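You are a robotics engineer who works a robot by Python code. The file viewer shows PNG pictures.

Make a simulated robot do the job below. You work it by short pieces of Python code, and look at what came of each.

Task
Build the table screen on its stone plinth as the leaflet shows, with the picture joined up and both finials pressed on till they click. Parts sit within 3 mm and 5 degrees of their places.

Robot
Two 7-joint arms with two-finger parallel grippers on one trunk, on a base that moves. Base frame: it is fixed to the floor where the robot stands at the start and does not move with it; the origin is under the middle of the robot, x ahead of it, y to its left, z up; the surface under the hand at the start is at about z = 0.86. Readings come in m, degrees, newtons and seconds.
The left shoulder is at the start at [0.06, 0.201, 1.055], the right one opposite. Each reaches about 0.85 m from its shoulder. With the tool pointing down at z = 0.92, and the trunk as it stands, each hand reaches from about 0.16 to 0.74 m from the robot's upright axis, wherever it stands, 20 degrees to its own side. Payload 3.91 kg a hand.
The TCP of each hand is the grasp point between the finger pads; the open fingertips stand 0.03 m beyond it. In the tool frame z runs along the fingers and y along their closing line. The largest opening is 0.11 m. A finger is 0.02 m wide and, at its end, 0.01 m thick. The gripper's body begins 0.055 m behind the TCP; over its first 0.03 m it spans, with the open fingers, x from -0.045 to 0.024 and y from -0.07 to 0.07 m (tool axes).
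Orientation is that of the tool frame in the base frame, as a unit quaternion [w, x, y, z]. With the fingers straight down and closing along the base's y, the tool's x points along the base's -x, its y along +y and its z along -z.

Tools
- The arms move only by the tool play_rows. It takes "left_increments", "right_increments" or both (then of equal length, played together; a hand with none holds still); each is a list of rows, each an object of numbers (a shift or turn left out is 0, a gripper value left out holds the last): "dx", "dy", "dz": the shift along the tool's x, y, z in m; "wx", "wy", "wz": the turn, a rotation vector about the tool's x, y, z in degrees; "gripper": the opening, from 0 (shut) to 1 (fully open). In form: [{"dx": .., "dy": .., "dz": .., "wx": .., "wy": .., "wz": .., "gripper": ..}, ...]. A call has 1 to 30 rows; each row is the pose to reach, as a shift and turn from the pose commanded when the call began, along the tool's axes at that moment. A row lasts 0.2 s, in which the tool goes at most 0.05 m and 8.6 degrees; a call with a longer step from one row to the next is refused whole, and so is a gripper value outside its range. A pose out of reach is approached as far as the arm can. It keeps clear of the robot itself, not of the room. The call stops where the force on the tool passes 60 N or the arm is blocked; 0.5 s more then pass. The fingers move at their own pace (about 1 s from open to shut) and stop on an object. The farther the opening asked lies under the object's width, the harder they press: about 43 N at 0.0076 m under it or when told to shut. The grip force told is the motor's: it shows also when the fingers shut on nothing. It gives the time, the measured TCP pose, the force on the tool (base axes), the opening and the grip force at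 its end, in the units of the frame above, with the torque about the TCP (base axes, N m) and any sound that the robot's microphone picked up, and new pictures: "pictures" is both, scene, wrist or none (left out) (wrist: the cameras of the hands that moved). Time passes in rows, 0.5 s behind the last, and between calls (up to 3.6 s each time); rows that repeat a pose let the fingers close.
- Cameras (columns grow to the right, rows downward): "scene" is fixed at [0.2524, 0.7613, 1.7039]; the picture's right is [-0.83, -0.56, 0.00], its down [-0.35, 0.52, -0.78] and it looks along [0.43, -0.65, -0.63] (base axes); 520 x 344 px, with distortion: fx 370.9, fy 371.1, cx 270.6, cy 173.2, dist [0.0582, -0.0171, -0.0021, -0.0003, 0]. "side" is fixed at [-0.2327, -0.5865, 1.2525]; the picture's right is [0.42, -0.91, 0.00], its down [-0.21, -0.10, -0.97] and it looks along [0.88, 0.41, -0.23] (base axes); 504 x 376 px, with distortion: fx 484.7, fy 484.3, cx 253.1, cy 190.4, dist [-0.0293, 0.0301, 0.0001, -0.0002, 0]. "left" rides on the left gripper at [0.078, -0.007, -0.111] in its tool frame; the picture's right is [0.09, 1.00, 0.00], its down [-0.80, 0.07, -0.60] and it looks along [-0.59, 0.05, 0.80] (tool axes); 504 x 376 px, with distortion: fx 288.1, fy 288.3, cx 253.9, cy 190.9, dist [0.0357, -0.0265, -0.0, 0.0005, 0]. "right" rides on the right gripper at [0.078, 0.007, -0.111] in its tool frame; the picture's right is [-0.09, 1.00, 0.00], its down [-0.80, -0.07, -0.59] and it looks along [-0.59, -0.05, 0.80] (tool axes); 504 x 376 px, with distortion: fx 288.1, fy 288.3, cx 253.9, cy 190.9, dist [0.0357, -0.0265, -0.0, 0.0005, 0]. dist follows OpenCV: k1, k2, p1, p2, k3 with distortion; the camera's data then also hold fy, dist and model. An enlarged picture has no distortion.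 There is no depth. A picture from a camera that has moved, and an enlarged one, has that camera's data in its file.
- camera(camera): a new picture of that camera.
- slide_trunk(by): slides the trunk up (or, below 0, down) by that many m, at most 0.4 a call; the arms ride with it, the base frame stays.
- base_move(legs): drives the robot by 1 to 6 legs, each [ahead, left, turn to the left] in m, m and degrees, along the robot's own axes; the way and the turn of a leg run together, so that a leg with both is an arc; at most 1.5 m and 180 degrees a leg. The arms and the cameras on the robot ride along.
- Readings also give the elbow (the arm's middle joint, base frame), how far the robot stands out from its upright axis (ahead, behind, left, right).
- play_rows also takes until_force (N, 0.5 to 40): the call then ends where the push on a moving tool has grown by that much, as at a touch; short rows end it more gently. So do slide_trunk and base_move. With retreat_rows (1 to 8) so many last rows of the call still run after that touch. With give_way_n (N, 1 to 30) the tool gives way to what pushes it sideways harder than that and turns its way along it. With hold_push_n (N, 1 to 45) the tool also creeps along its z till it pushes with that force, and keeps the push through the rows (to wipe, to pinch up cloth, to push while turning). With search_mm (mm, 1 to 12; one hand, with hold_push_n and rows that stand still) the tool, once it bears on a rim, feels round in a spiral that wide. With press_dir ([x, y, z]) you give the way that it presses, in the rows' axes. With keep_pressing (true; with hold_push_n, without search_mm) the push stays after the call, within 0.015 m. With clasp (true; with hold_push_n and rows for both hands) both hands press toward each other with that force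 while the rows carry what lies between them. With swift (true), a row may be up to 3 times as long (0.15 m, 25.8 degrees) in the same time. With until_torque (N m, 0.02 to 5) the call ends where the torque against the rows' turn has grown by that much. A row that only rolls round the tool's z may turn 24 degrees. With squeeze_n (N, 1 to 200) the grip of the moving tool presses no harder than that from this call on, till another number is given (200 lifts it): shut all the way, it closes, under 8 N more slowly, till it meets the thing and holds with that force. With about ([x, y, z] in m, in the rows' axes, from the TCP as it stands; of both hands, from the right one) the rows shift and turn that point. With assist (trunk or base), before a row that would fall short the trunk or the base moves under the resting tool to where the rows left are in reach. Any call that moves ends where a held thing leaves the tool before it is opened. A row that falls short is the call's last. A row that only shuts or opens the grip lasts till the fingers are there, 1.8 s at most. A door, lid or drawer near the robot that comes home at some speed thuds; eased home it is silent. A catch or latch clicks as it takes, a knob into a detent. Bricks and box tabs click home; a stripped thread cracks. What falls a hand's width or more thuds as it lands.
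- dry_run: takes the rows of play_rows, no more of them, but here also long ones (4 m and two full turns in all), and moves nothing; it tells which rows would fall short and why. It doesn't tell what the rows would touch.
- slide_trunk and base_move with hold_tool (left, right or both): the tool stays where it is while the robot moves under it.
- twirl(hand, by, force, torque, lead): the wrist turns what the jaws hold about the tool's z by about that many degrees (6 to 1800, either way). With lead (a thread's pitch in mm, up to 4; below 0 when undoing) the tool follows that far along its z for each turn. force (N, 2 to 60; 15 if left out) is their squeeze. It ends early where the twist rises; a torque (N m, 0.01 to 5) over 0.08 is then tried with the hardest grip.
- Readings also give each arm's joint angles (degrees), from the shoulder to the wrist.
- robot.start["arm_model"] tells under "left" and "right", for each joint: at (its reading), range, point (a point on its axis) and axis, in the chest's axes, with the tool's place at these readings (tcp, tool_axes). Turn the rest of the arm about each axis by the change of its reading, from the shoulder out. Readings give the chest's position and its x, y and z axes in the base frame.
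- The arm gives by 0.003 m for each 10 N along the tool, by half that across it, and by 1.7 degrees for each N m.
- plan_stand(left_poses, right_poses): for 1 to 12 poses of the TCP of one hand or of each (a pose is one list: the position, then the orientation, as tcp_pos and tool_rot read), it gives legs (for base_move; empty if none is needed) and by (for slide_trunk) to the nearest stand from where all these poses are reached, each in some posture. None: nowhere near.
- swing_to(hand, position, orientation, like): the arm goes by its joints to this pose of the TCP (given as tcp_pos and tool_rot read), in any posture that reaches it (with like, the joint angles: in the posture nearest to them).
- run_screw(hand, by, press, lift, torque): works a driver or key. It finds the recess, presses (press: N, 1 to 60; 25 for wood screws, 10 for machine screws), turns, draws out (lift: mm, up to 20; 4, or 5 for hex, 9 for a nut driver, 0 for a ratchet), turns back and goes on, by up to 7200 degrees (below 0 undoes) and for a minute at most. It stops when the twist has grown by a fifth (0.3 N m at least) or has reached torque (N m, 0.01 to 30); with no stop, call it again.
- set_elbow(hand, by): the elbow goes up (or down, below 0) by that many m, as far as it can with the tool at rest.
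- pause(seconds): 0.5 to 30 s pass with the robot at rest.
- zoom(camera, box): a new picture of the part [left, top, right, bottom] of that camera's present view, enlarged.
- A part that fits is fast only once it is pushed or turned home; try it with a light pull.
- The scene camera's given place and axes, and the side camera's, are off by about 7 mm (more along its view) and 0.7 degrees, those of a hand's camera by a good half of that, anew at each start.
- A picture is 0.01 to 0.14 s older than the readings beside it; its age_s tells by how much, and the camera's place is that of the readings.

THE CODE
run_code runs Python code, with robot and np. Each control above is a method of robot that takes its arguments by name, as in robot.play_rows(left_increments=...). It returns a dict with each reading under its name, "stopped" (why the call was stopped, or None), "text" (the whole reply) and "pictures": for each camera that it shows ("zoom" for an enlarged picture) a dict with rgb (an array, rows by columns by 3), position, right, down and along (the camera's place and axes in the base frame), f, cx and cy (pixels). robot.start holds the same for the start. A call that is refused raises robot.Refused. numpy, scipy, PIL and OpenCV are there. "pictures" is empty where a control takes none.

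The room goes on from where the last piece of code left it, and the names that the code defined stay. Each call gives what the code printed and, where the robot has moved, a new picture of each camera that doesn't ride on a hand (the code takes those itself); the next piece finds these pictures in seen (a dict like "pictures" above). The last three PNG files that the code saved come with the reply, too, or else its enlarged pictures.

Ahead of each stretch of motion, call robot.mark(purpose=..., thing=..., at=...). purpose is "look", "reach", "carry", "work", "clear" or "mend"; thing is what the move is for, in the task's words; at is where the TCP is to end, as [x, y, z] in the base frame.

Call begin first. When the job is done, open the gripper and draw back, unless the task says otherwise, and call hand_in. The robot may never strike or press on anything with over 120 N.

Request:
begin()

```text
The code runs in /workdir/runs/start0.
t: 0.0
left_tcp_pos: [0.3759, 0.0304, 1.2104]
left_tool_rot: [-0.001, 0.0, 1.0, 0.0]
left_force: [0.0, -0.2, -0.9]
left_ft_torque: [0.01, -0.02, 0.01]
left_finger_gap: 0.11
left_grip_force: 0.2
left_joint angles: [-40.9, 19.7, 1.5, 77.2, -15.3, 96.7, 42.5]
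left_elbow: [0.1456, 0.2411, 1.3772]
right_tcp_pos: [0.2839, -0.2485, 1.2176]
right_tool_rot: [-0.002, 0.0, 1.0, 0.001]
right_force: [0.1, -0.3, 0.9]
right_ft_torque: [0.01, 0.02, 0.0]
right_finger_gap: 0.1099
right_grip_force: 0.0
right_joint angles: [2.8, -13.1, 17.7, 96.4, -15.7, 100.8, 11.9]
right_elbow: [-0.0148, -0.3109, 1.3668]
trunk travel left (down, up): [-0.499, 0.091]
robot x, y, heading: [0.0024, 0.0017, 0.2]
stands out: [0.429, 0.287, 0.316, 0.378]
chest position: [0.0, -0.0017, 1.0545]
chest axes: [[1.0, 0.0, -0.001], [0.0, 1.0, 0.0005], [0.001, -0.0005, 1.0]]
at 0 s; pictures: scene, side
```

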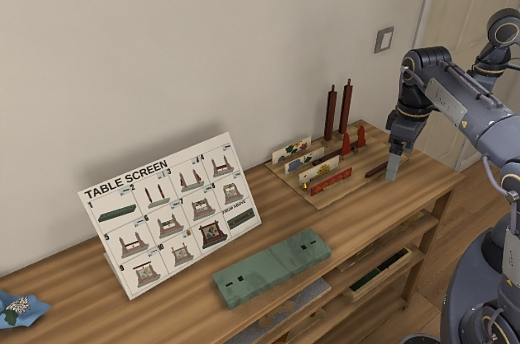

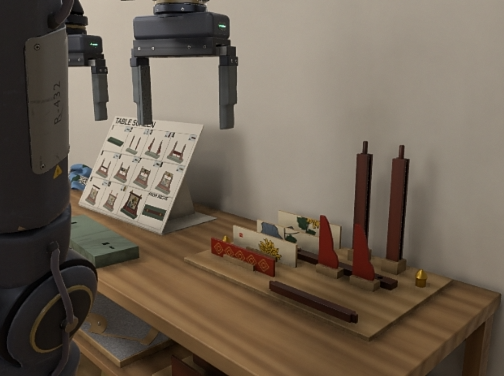

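```python
from PIL import Image
import cv2
def save(p,name):
    Image.fromarray(p['rgb']).save(name)
def zoom(cam,box,name=None):
    r=robot.zoom(camera=cam,box=box)
    p=r['pictures']['zoom']
    if name: save(p,name)
    return p
p=zoom('scene',[70,120,270,310],'z1.png')
print(p['rgb'].shape, {k:v for k,v in p.items() if k!='rgb'})
p=zoom('scene',[255,70,415,220],'z2.png')
p=zoom('side',[180,130,460,350],'z3.png')
print(robot.start.keys())
print(robot.start['arm_model'])
```

```text
(347, 520, 3) {'position': array([0.2524, 0.7613, 1.7039]), 'right': array([-0.8314, -0.5557,  0.    ]), 'down': array([-0.3502,  0.524 , -0.7764]), 'along': array([ 0.4314, -0.6455, -0.6302]), 'f': 680.2, 'cx': 441.5, 'cy': 97.2, 'age_s': 0.031}
dict_keys(['stopped', 'text', 't', 'left_tcp_pos', 'left_tool_rot', 'left_force', 'left_ft_torque', 'left_finger_gap', 'left_grip_force', 'left_joint angles', 'left_elbow', 'right_tcp_pos', 'right_tool_rot', 'right_force', 'right_ft_torque', 'right_finger_gap', 'right_grip_force', 'right_joint angles', 'right_elbow', 'trunk travel left (down, up)', 'robot x, y, heading', 'stands out', 'chest position', 'chest axes', 'pictures', 'arm_model'])
{'left': {'at': [-40.93, 19.75, 1.52, 77.2, -15.28, 96.67, 42.46], 'range': [[-129.0, 129.0], [-84.0, 118.0], [-147.0, 147.0], [2.0, 152.0], [-164.0, 164.0], [-115.0, 115.0], [-172.0, 172.0]], 'point': [[0.0591, 0.1467, -0.151], [0.059, 0.2019, 0.0002], [0.0848, 0.2136, 0.0976], [0.1449, 0.2409, 0.3247], [0.2181, 0.1739, 0.3364], [0.3735, 0.0317, 0.3613], [0.3736, 0.0316, 0.2913]], 'axis': [[-0.0009, 0.3434, 0.9392], [0.6554, 0.7096, -0.2588], [-0.2544, -0.1152, -0.9602], [0.674, 0.6909, -0.2615], [-0.7327, 0.6704, -0.1171], [0.6751, 0.7378, 0.0002], [-0.0009, 0.0005, 1.0]], 'slides': [False, False, False,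 False, False, False, False], 'tcp': [0.3737, 0.0316, 0.1563], 'tool_axes': [[-1.0, 0.0001, -0.0009], [0.0001, 1.0, -0.0005], [0.0009, -0.0005, -1.0]]}, 'right': {'at': [2.81, -13.1, 17.69, 96.43, -15.74, 100.75, 11.95], 'range': [[-129.0, 129.0], [-84.0, 118.0], [-147.0, 147.0], [2.0, 152.0], [-164.0, 164.0], [-115.0, 115.0], [-172.0, 172.0]], 'point': [[0.0591, -0.1458, -0.1508], [0.059, -0.2009, 0.0004], [0.0359, -0.2337, 0.0935], [-0.0178, -0.3101, 0.3109], [0.0781, -0.2898, 0.3296], [0.282, -0.2466, 0.3694], [0.2821, -0.2466, 0.2994]], 'axis': [[0.0009, 0.3425, -0.9396], [0.0487, 0.9384, 0.3421], [-0.2272, -0.3231, 0.9187], [-0.2491, 0.9313, 0.2659], [0.961, 0.2035, 0.1874], [-0.2071, 0.9783, -0.0006], [0.0009, -0.0004, -1.0]], 'slides': [False, False, False, False, False, False, False], 'tcp': [0.2822, -0.2467, 0.1644], 'tool_axes': [[-1.0, -0.0001, -0.0009], [-0.0001, 1.0, -0.0004], [0.0009, -0.0004, -1.0]]}}
at 0 s; pictures: z1.png, z2.png, z3.png
```

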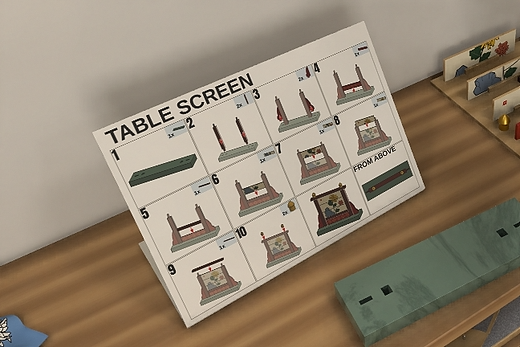

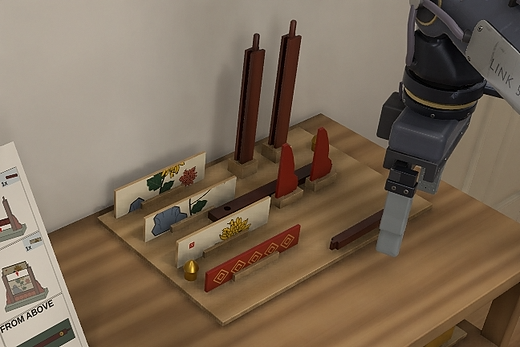

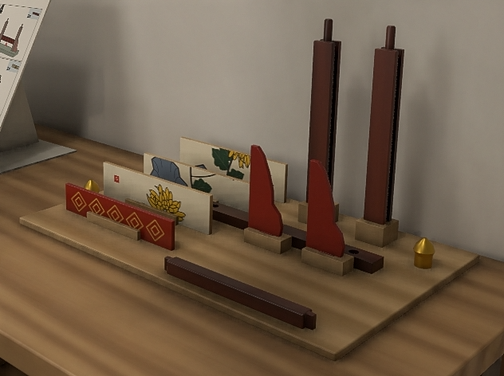

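```python
def up(p,name,s=2):
    im=Image.fromarray(p['rgb']); im=im.resize((im.width*s,im.height*s),Image.LANCZOS); im.save(name)
up(zoom('scene',[80,170,170,230]),'z1.png')
up(zoom('scene',[155,140,245,200]),'z2.png')
up(zoom('scene',[95,205,185,265]),'z3.png')
```

```text
at 0 s; pictures: z1.png, z2.png, z3.png
```

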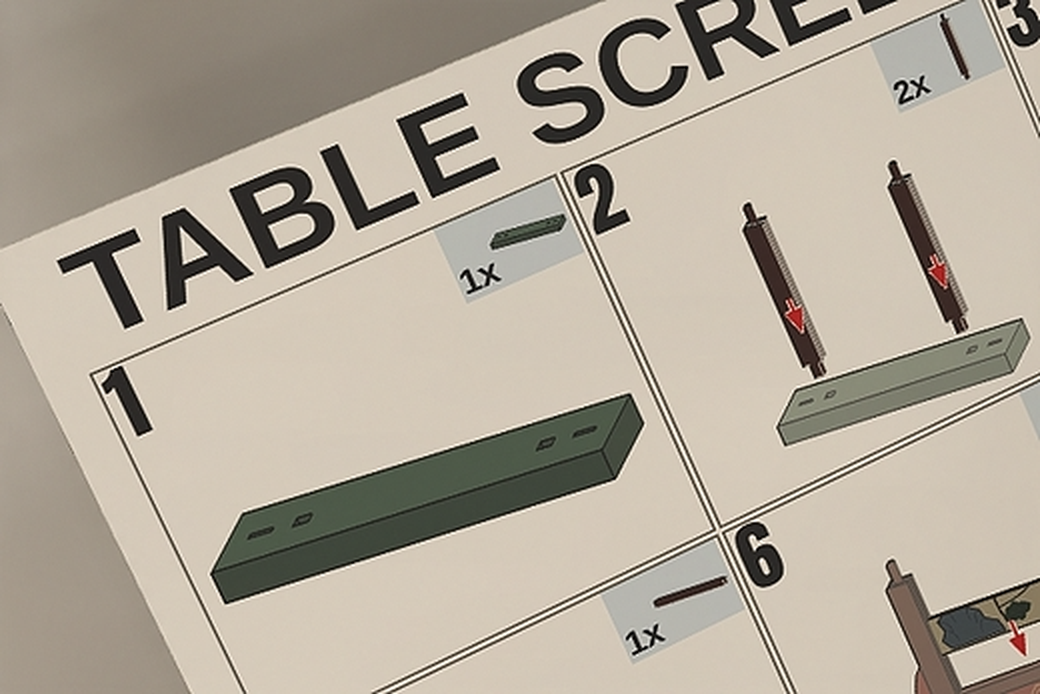

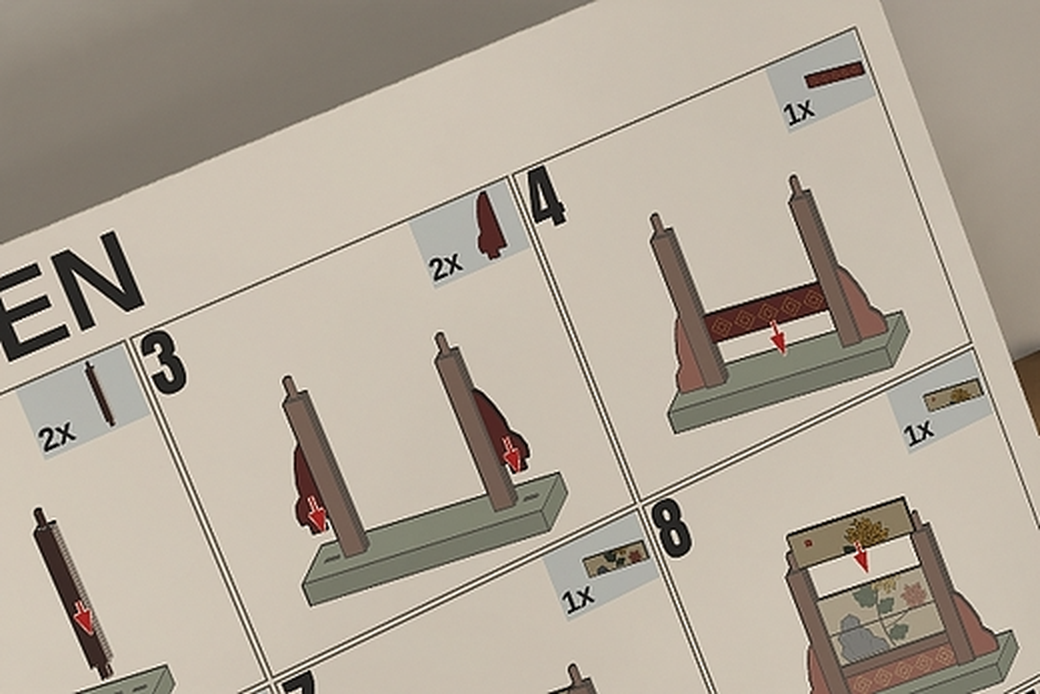

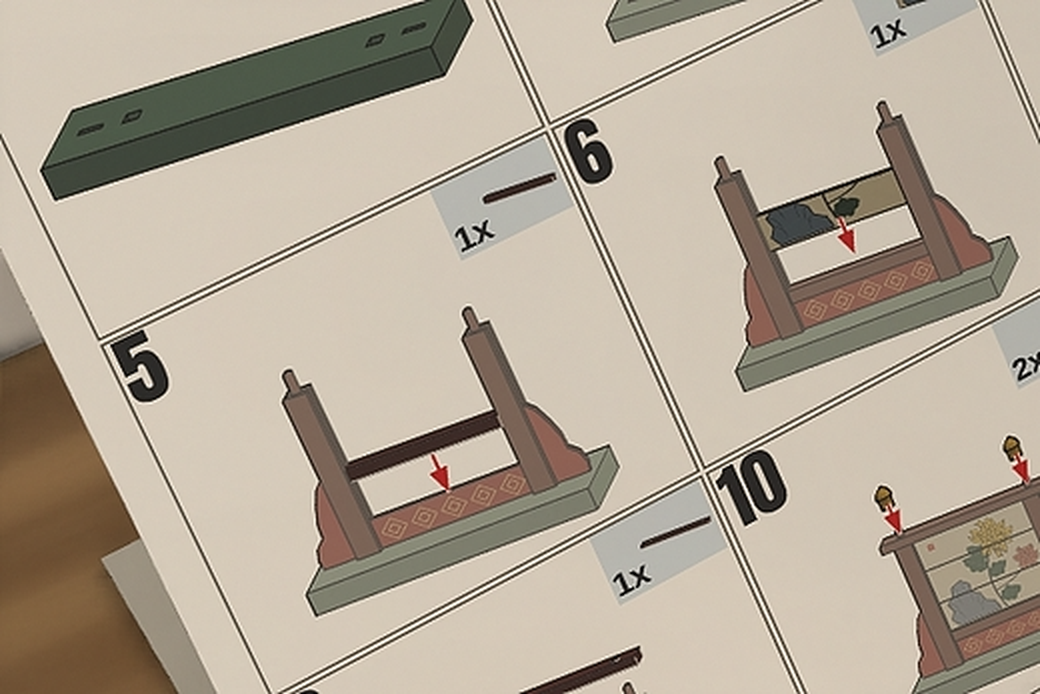

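```python
up(zoom('scene',[170,170,260,230]),'z1.png')
up(zoom('scene',[110,235,200,295]),'z2.png')
up(zoom('scene',[180,198,270,258]),'z3.png')
```

```text
at 0 s; pictures: z1.png, z2.png, z3.png
```

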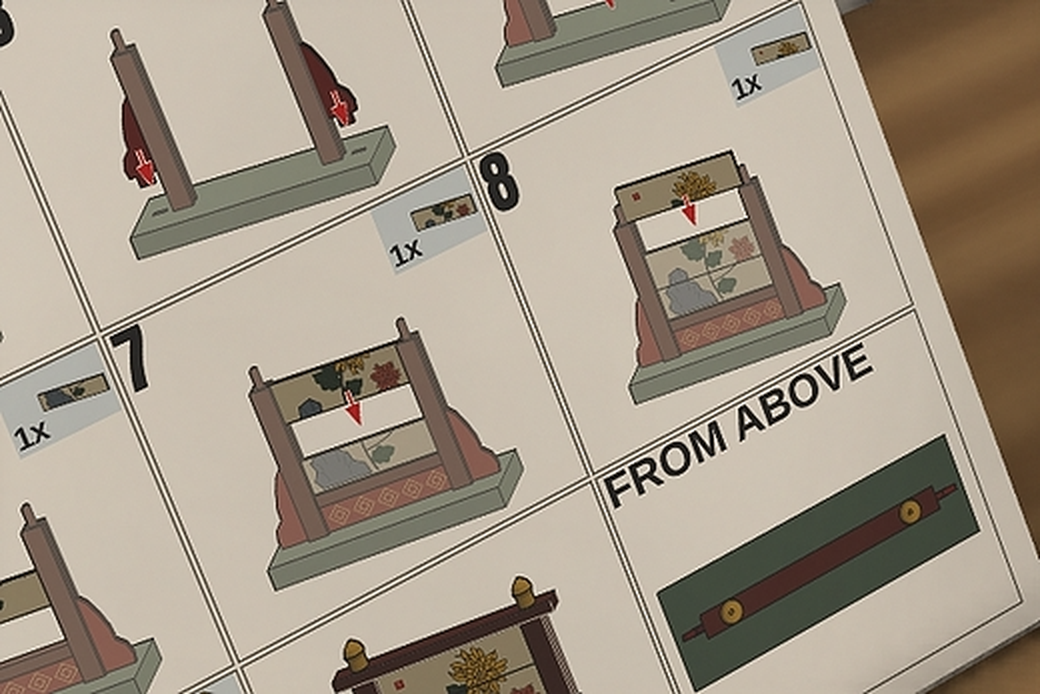

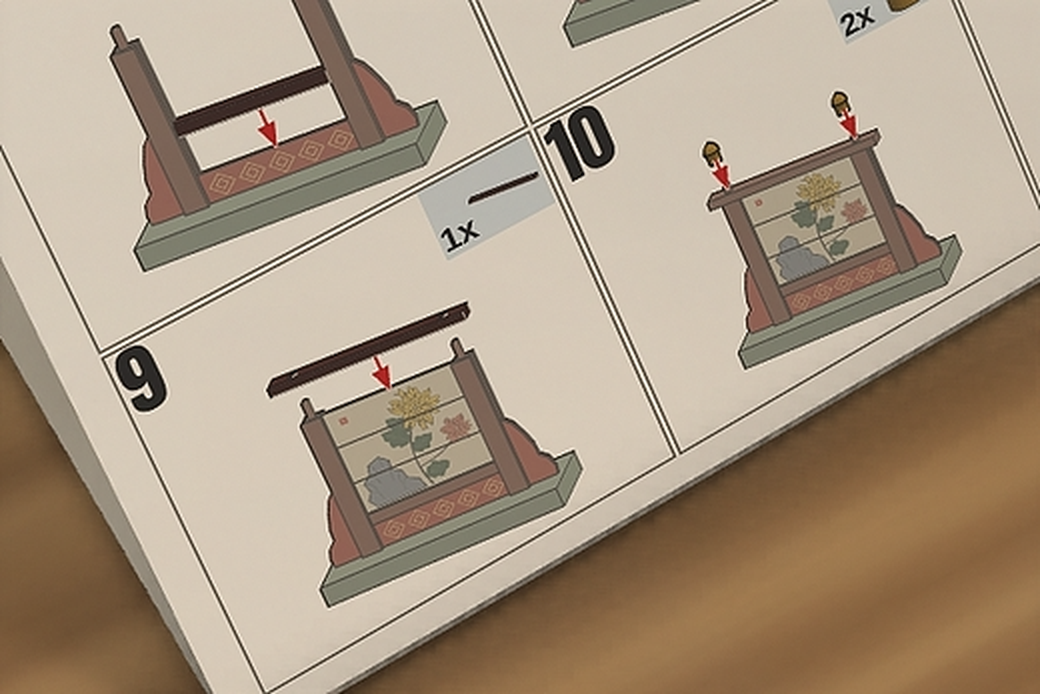

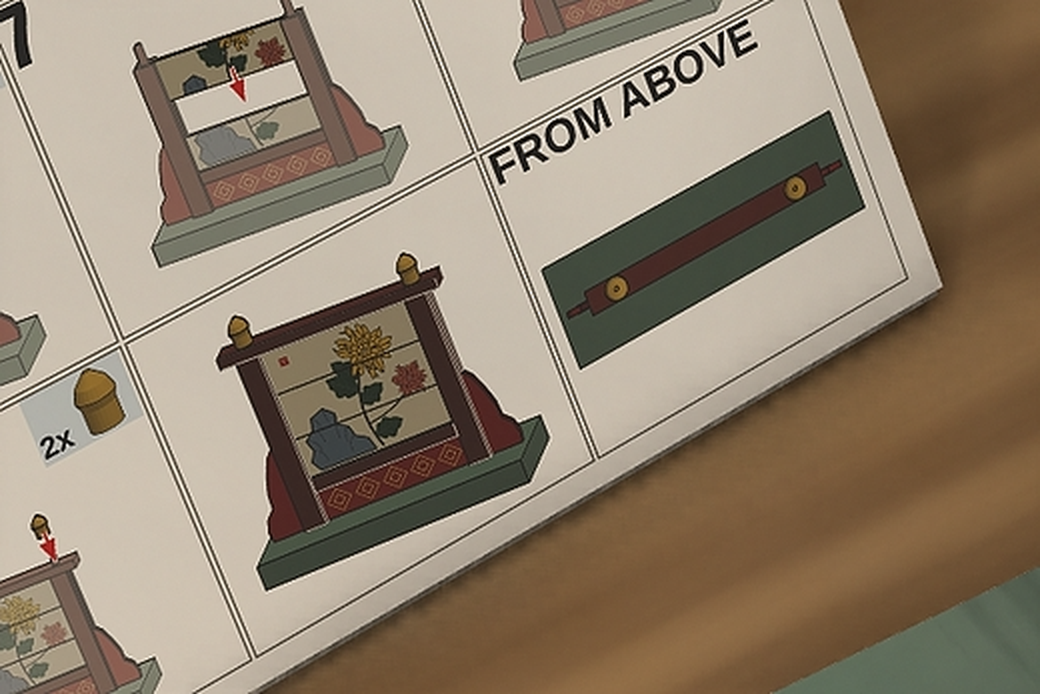

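```python
pl=robot.camera(camera='left')['pictures']['left']; pr=robot.camera(camera='right')['pictures']['right']
up(pl,'z1.png'); up(pr,'z2.png')
for p in (pl,pr): print({k:v for k,v in p.items() if k!='rgb'})
```

```text
{'position': array([0.298 , 0.0245, 1.3221]), 'right': array([-8.690e-02,  9.962e-01, -3.000e-04]), 'down': array([0.8016, 0.0701, 0.5938]), 'along': array([ 0.5916,  0.0514, -0.8046]), 'f': 288.1, 'cx': 253.9, 'cy': 190.9, 'fy': 288.3, 'dist': array([ 0.0357, -0.0265, -0.    ,  0.0005,  0.    ]), 'model': 'radial', 'age_s': 0.032}
{'position': array([ 0.2068, -0.2397,  1.3302]), 'right': array([8.85e-02, 9.96e-01, 7.00e-04]), 'down': array([ 0.8016, -0.0716,  0.5935]), 'along': array([ 0.5913, -0.052 , -0.8048]), 'f': 288.1, 'cx': 253.9, 'cy': 190.9, 'fy': 288.3, 'dist': array([ 0.0357, -0.0265, -0.    ,  0.0005,  0.    ]), 'model': 'radial', 'age_s': 0.034}
at 0 s; pictures: z1.png, z2.png
```

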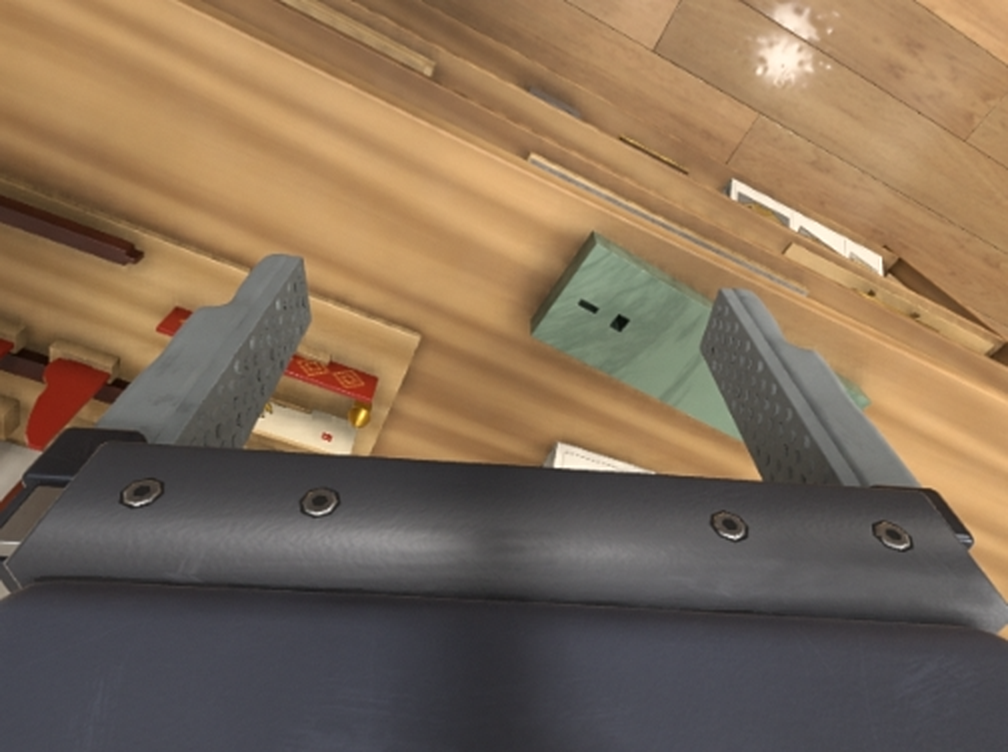

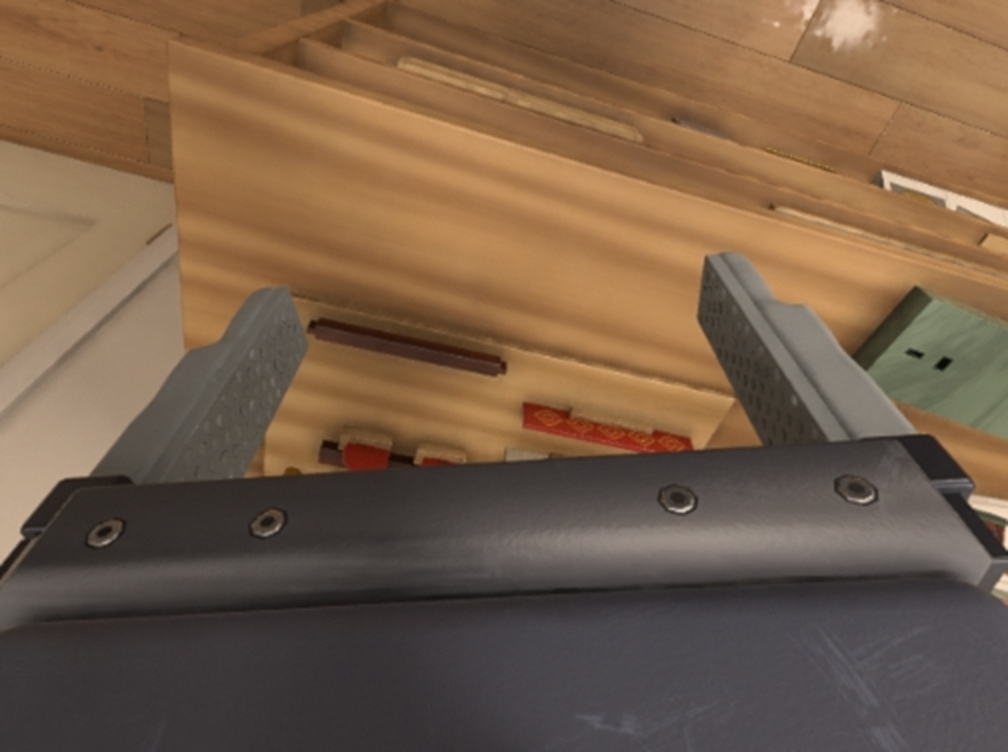

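```python
Z={}
def zz(cam,box,name,key=None,s=2):
    p=zoom(cam,box); up(p,name,s); Z[key or name]=p; return p
zz('side',[340,135,424,198],'z1.png','sd_posttop')
zz('side',[300,210,440,315],'z2.png','sd_br')
zz('side',[200,200,340,305],'z3.png','sd_pan')
```

```text
at 0 s; pictures: z1.png, z2.png, z3.png
```

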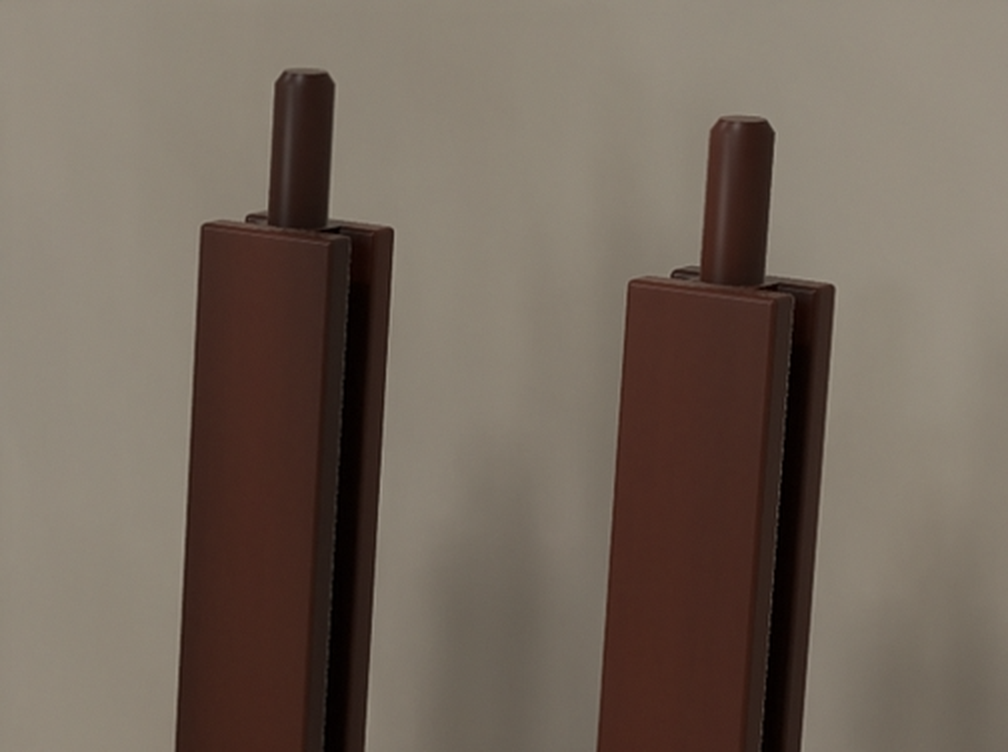

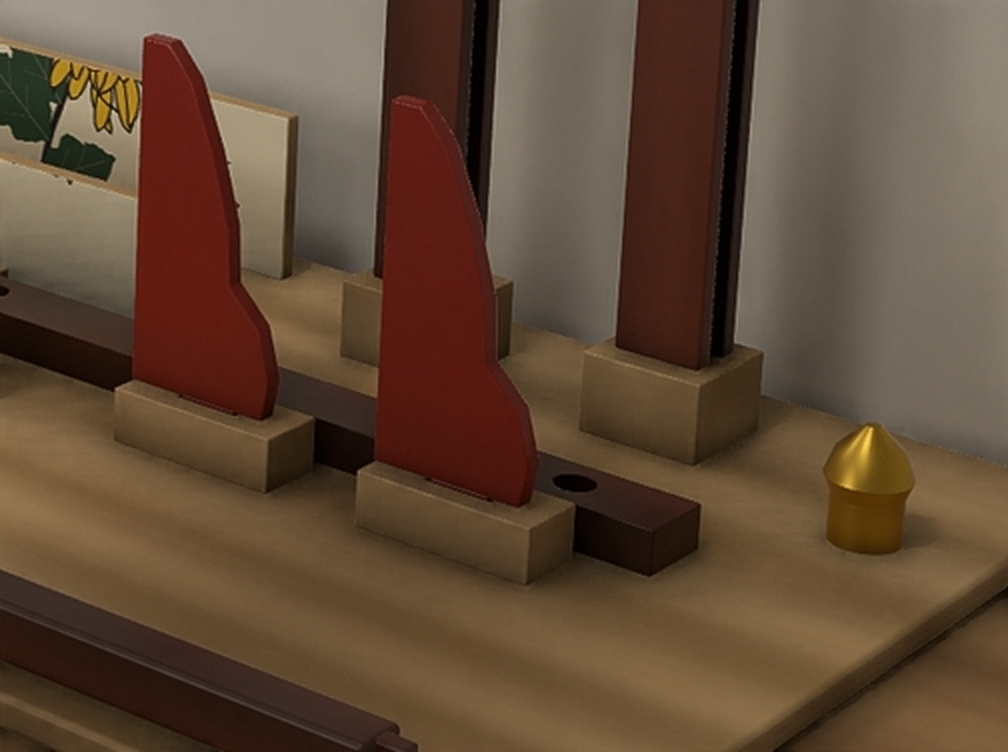

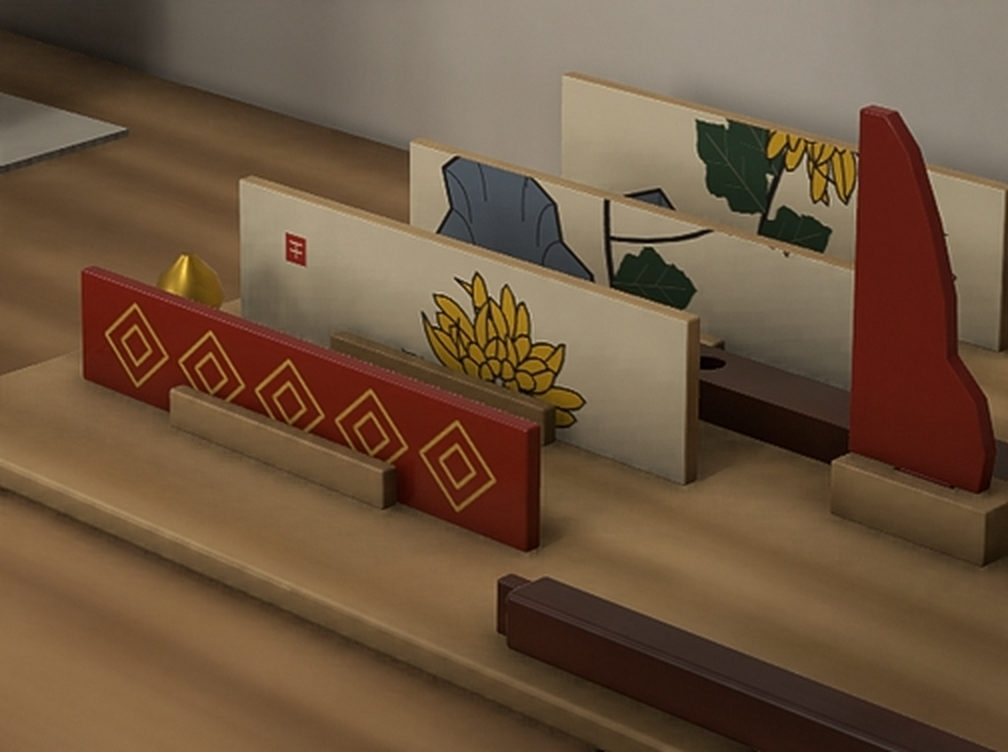

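```python
zz('scene',[295,70,385,130],'z1.png','sc_posttop')
zz('scene',[305,115,395,175],'z2.png','sc_br')
zz('scene',[262,132,362,202],'z3.png','sc_pan')
```

```text
at 0 s; pictures: z1.png, z2.png, z3.png
```

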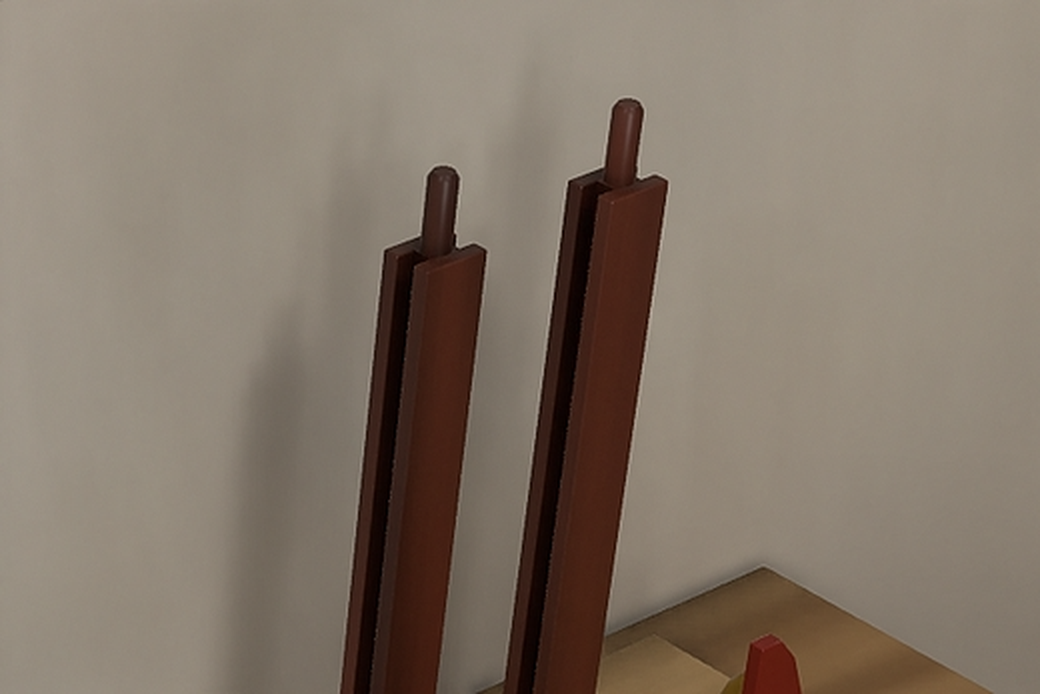

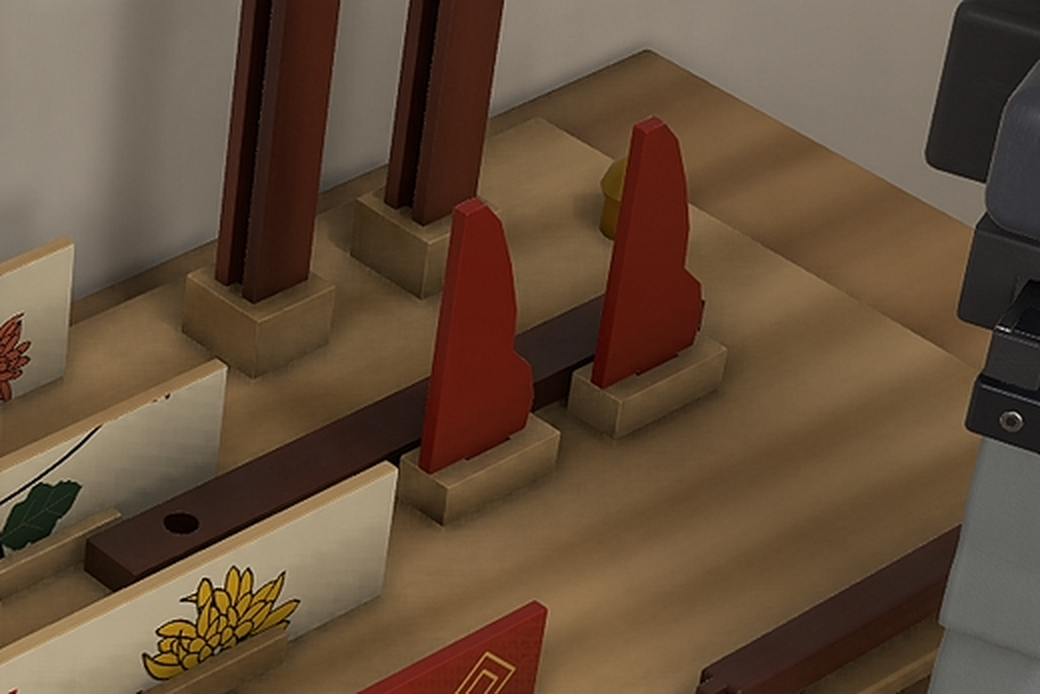

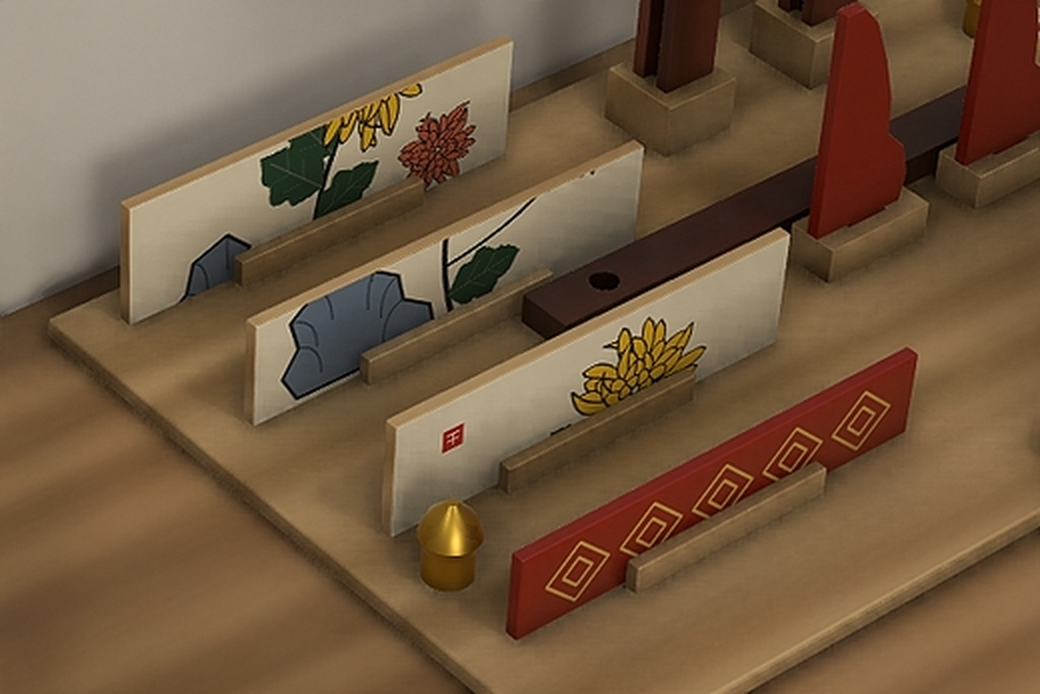

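```python
zz('scene',[205,222,341,313],'z1.png','sc_pl')
zz('side',[60,205,160,280],'z2.png','sd_pl')
zz('side',[260,260,380,350],'z3.png','sd_rail')
```

```text
at 0 s; pictures: z1.png, z2.png, z3.png
```

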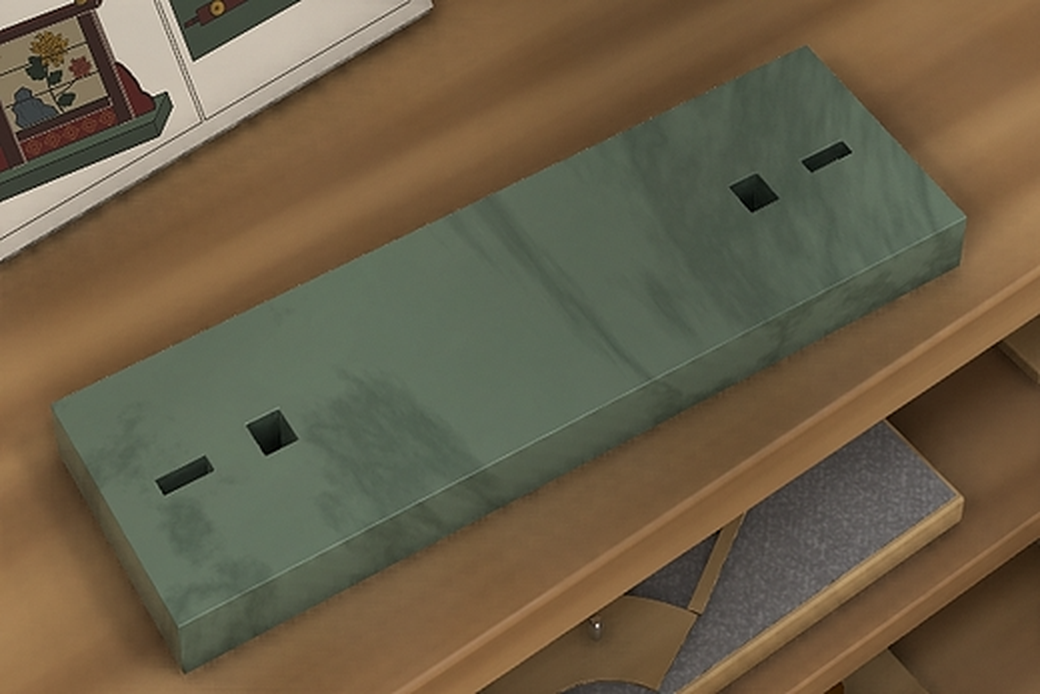

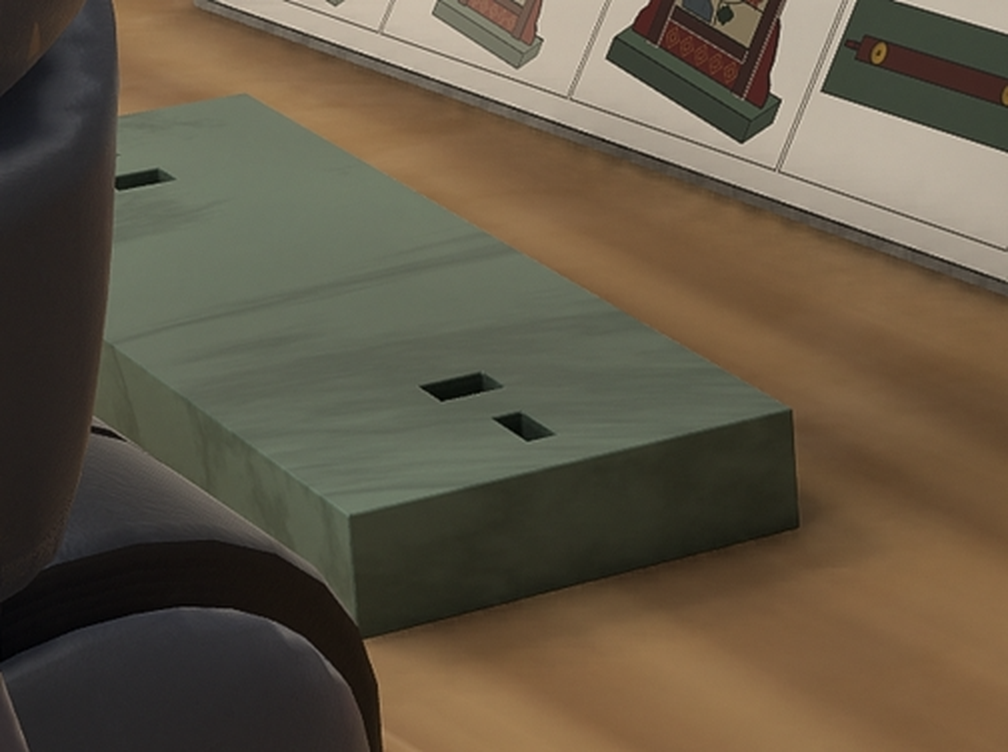

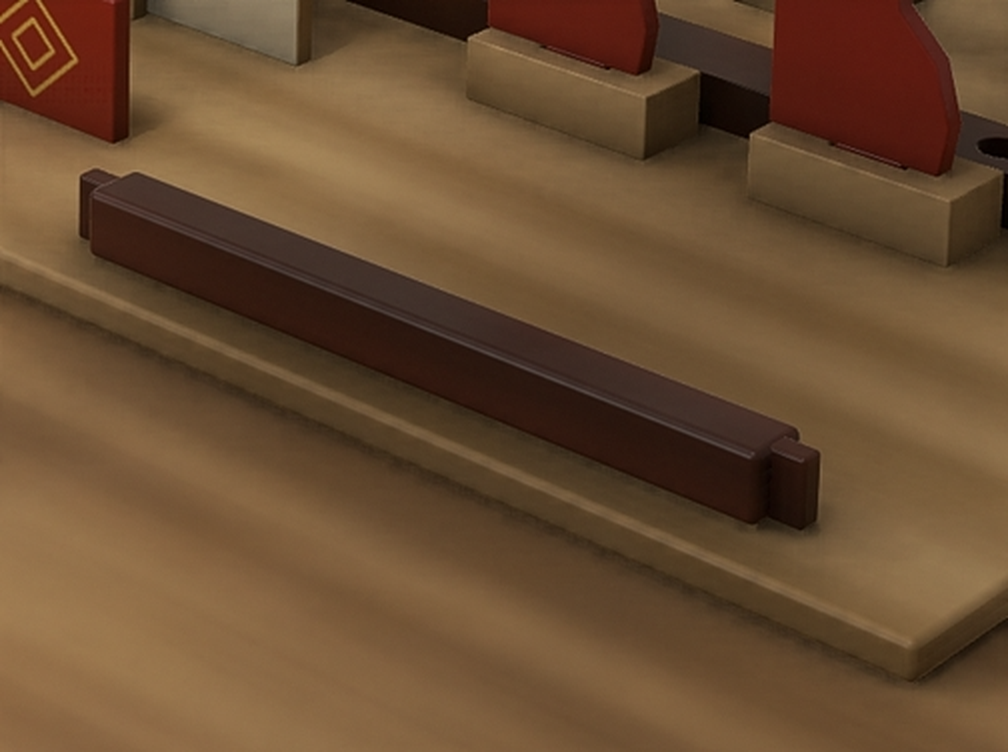

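```python
zz('left',[250,105,390,210],'z1.png','l0_pl')
zz('left',[0,80,220,245],'z2.png','l0_tray')
zz('right',[130,110,380,297],'z3.png','r0_tray')
```

```text
at 0 s; pictures: z1.png, z2.png, z3.png
```

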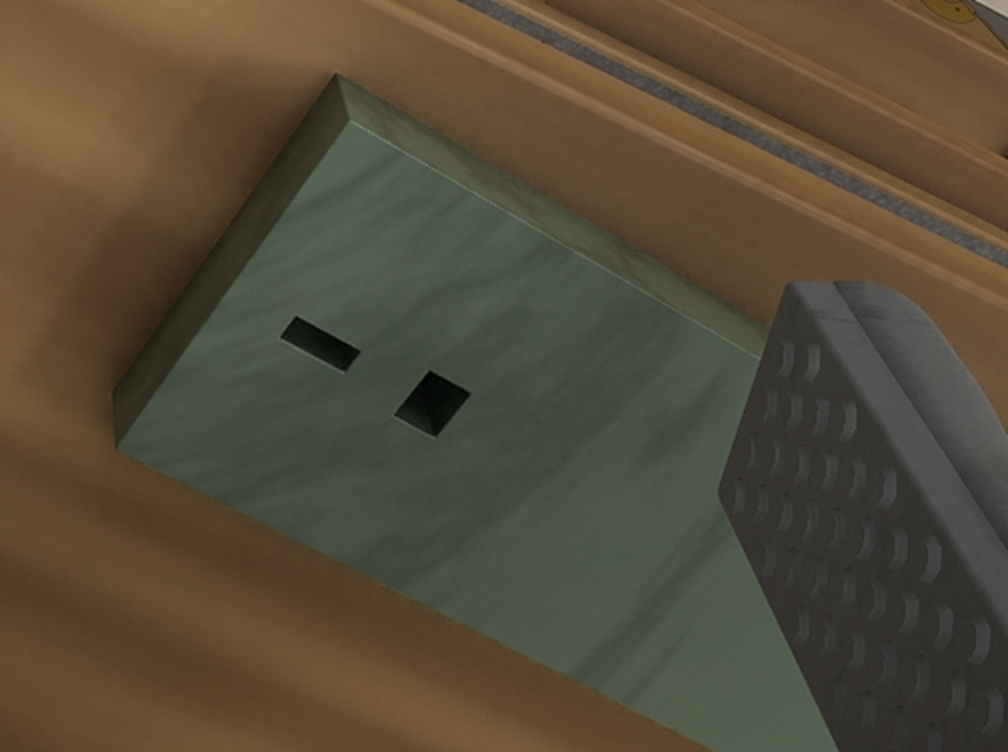

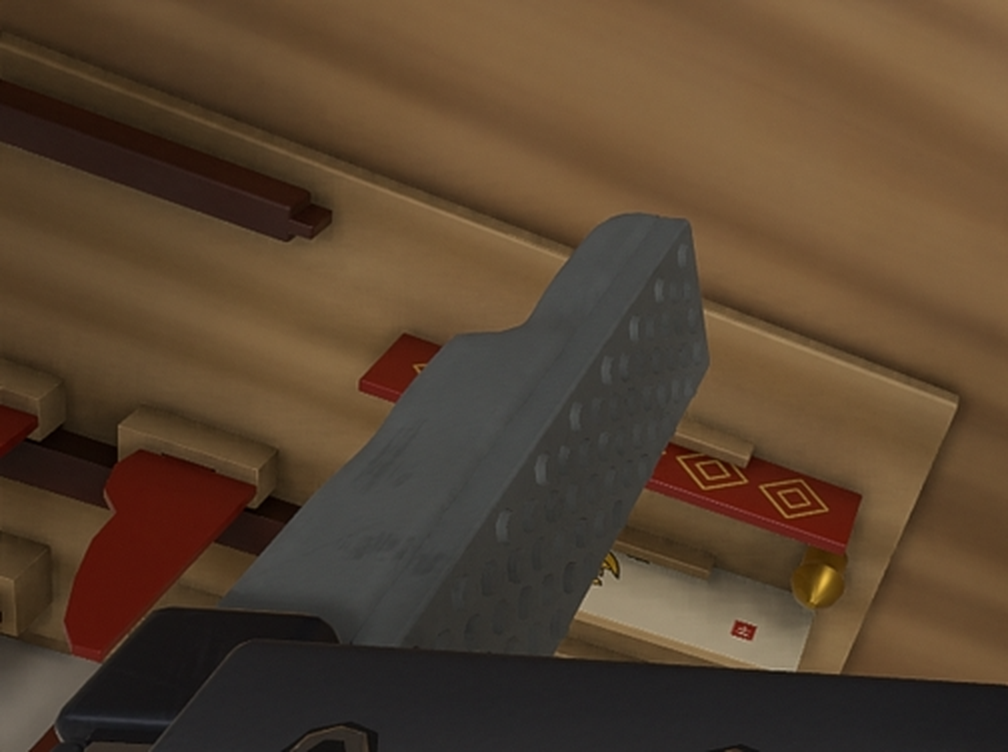

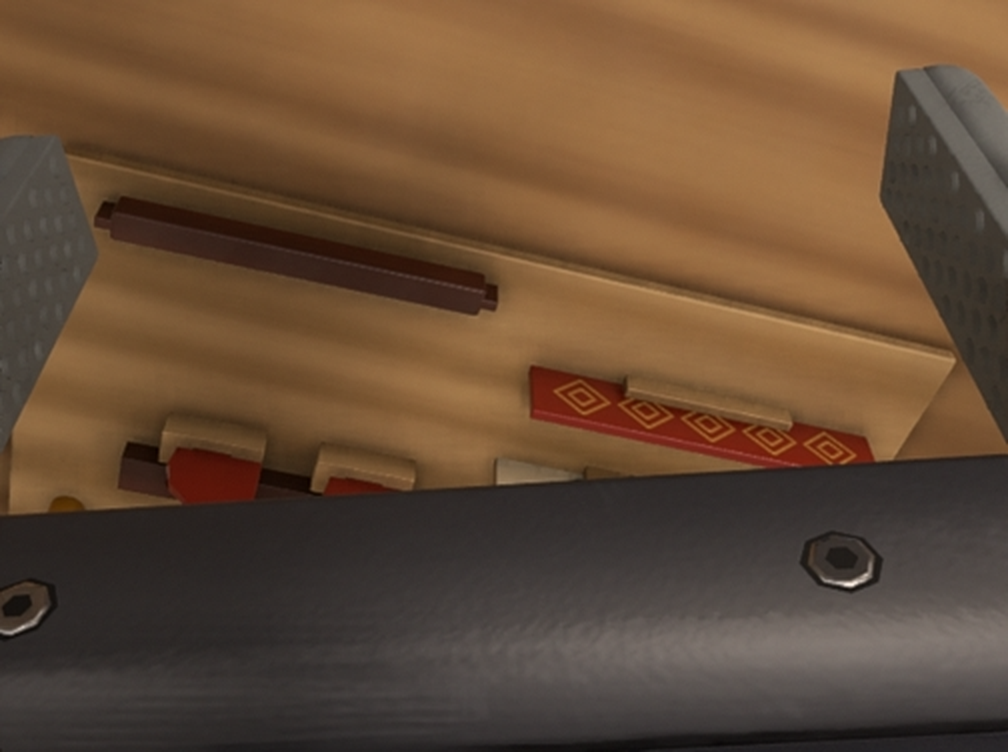

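```python
zz('side',[80,40,250,167],'z1.png','sd_fing')
zz('scene',[360,130,450,190],'z2.png','sc_fing')
zz('right',[384,125,504,215],'z3.png','r0_pl')
for k,p in Z.items(): print(k,p['rgb'].shape,p['f'],p['cx'],p['cy'],p['position'],p['along'])
```

```text
sd_posttop (376, 504, 3) 2881.7 -516.6 330.8 [-0.2327 -0.5865  1.2525] [ 0.882   0.412  -0.2286]
sd_br (376, 504, 3) 1726.4 -166.3 -70.0 [-0.2327 -0.5865  1.2525] [ 0.882   0.412  -0.2286]
sd_pan (376, 504, 3) 1731.7 191.4 -34.5 [-0.2327 -0.5865  1.2525] [ 0.882   0.412  -0.2286]
sc_posttop (347, 520, 3) 2154.4 -140.9 595.2 [0.2524 0.7613 1.7039] [ 0.4314 -0.6455 -0.6302]
sc_br (347, 520, 3) 2148.5 -197.7 335.7 [0.2524 0.7613 1.7039] [ 0.4314 -0.6455 -0.6302]
sc_pan (347, 520, 3) 1838.7 55.5 203.9 [0.2524 0.7613 1.7039] [ 0.4314 -0.6455 -0.6302]
sc_pl (347, 520, 3) 1421.5 250.6 -186.4 [0.2524 0.7613 1.7039] [ 0.4314 -0.6455 -0.6302]
sd_pl (376, 504, 3) 2418.0 968.1 -72.8 [-0.2327 -0.5865  1.2525] [ 0.882   0.412  -0.2286]
sd_rail (376, 504, 3) 2009.9 -26.7 -289.0 [-0.2327 -0.5865  1.2525] [ 0.882   0.412  -0.2286]
l0_pl (376, 504, 3) 1035.4 16.0 307.6 [0.298  0.0245 1.3221] [ 0.5916  0.0514 -0.8046]
l0_tray (376, 504, 3) 660.1 578.8 252.6 [0.298  0.0245 1.3221] [ 0.5916  0.0514 -0.8046]
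r0_tray (376, 504, 3) 582.3 249.8 162.8 [ 0.2068 -0.2397  1.3302] [ 0.5913 -0.052  -0.8048]
sd_fing (376, 504, 3) 1426.2 512.4 445.1 [-0.2327 -0.5865  1.2525] [ 0.882   0.412  -0.2286]
sc_fing (347, 520, 3) 2151.4 -512.6 249.1 [0.2524 0.7613 1.7039] [ 0.4314 -0.6455 -0.6302]
r0_pl (376, 504, 3) 1214.1 -540.4 275.3 [ 0.2068 -0.2397  1.3302] [ 0.5913 -0.052  -0.8048]
at 0 s; pictures: z1.png, z2.png, z3.png
```

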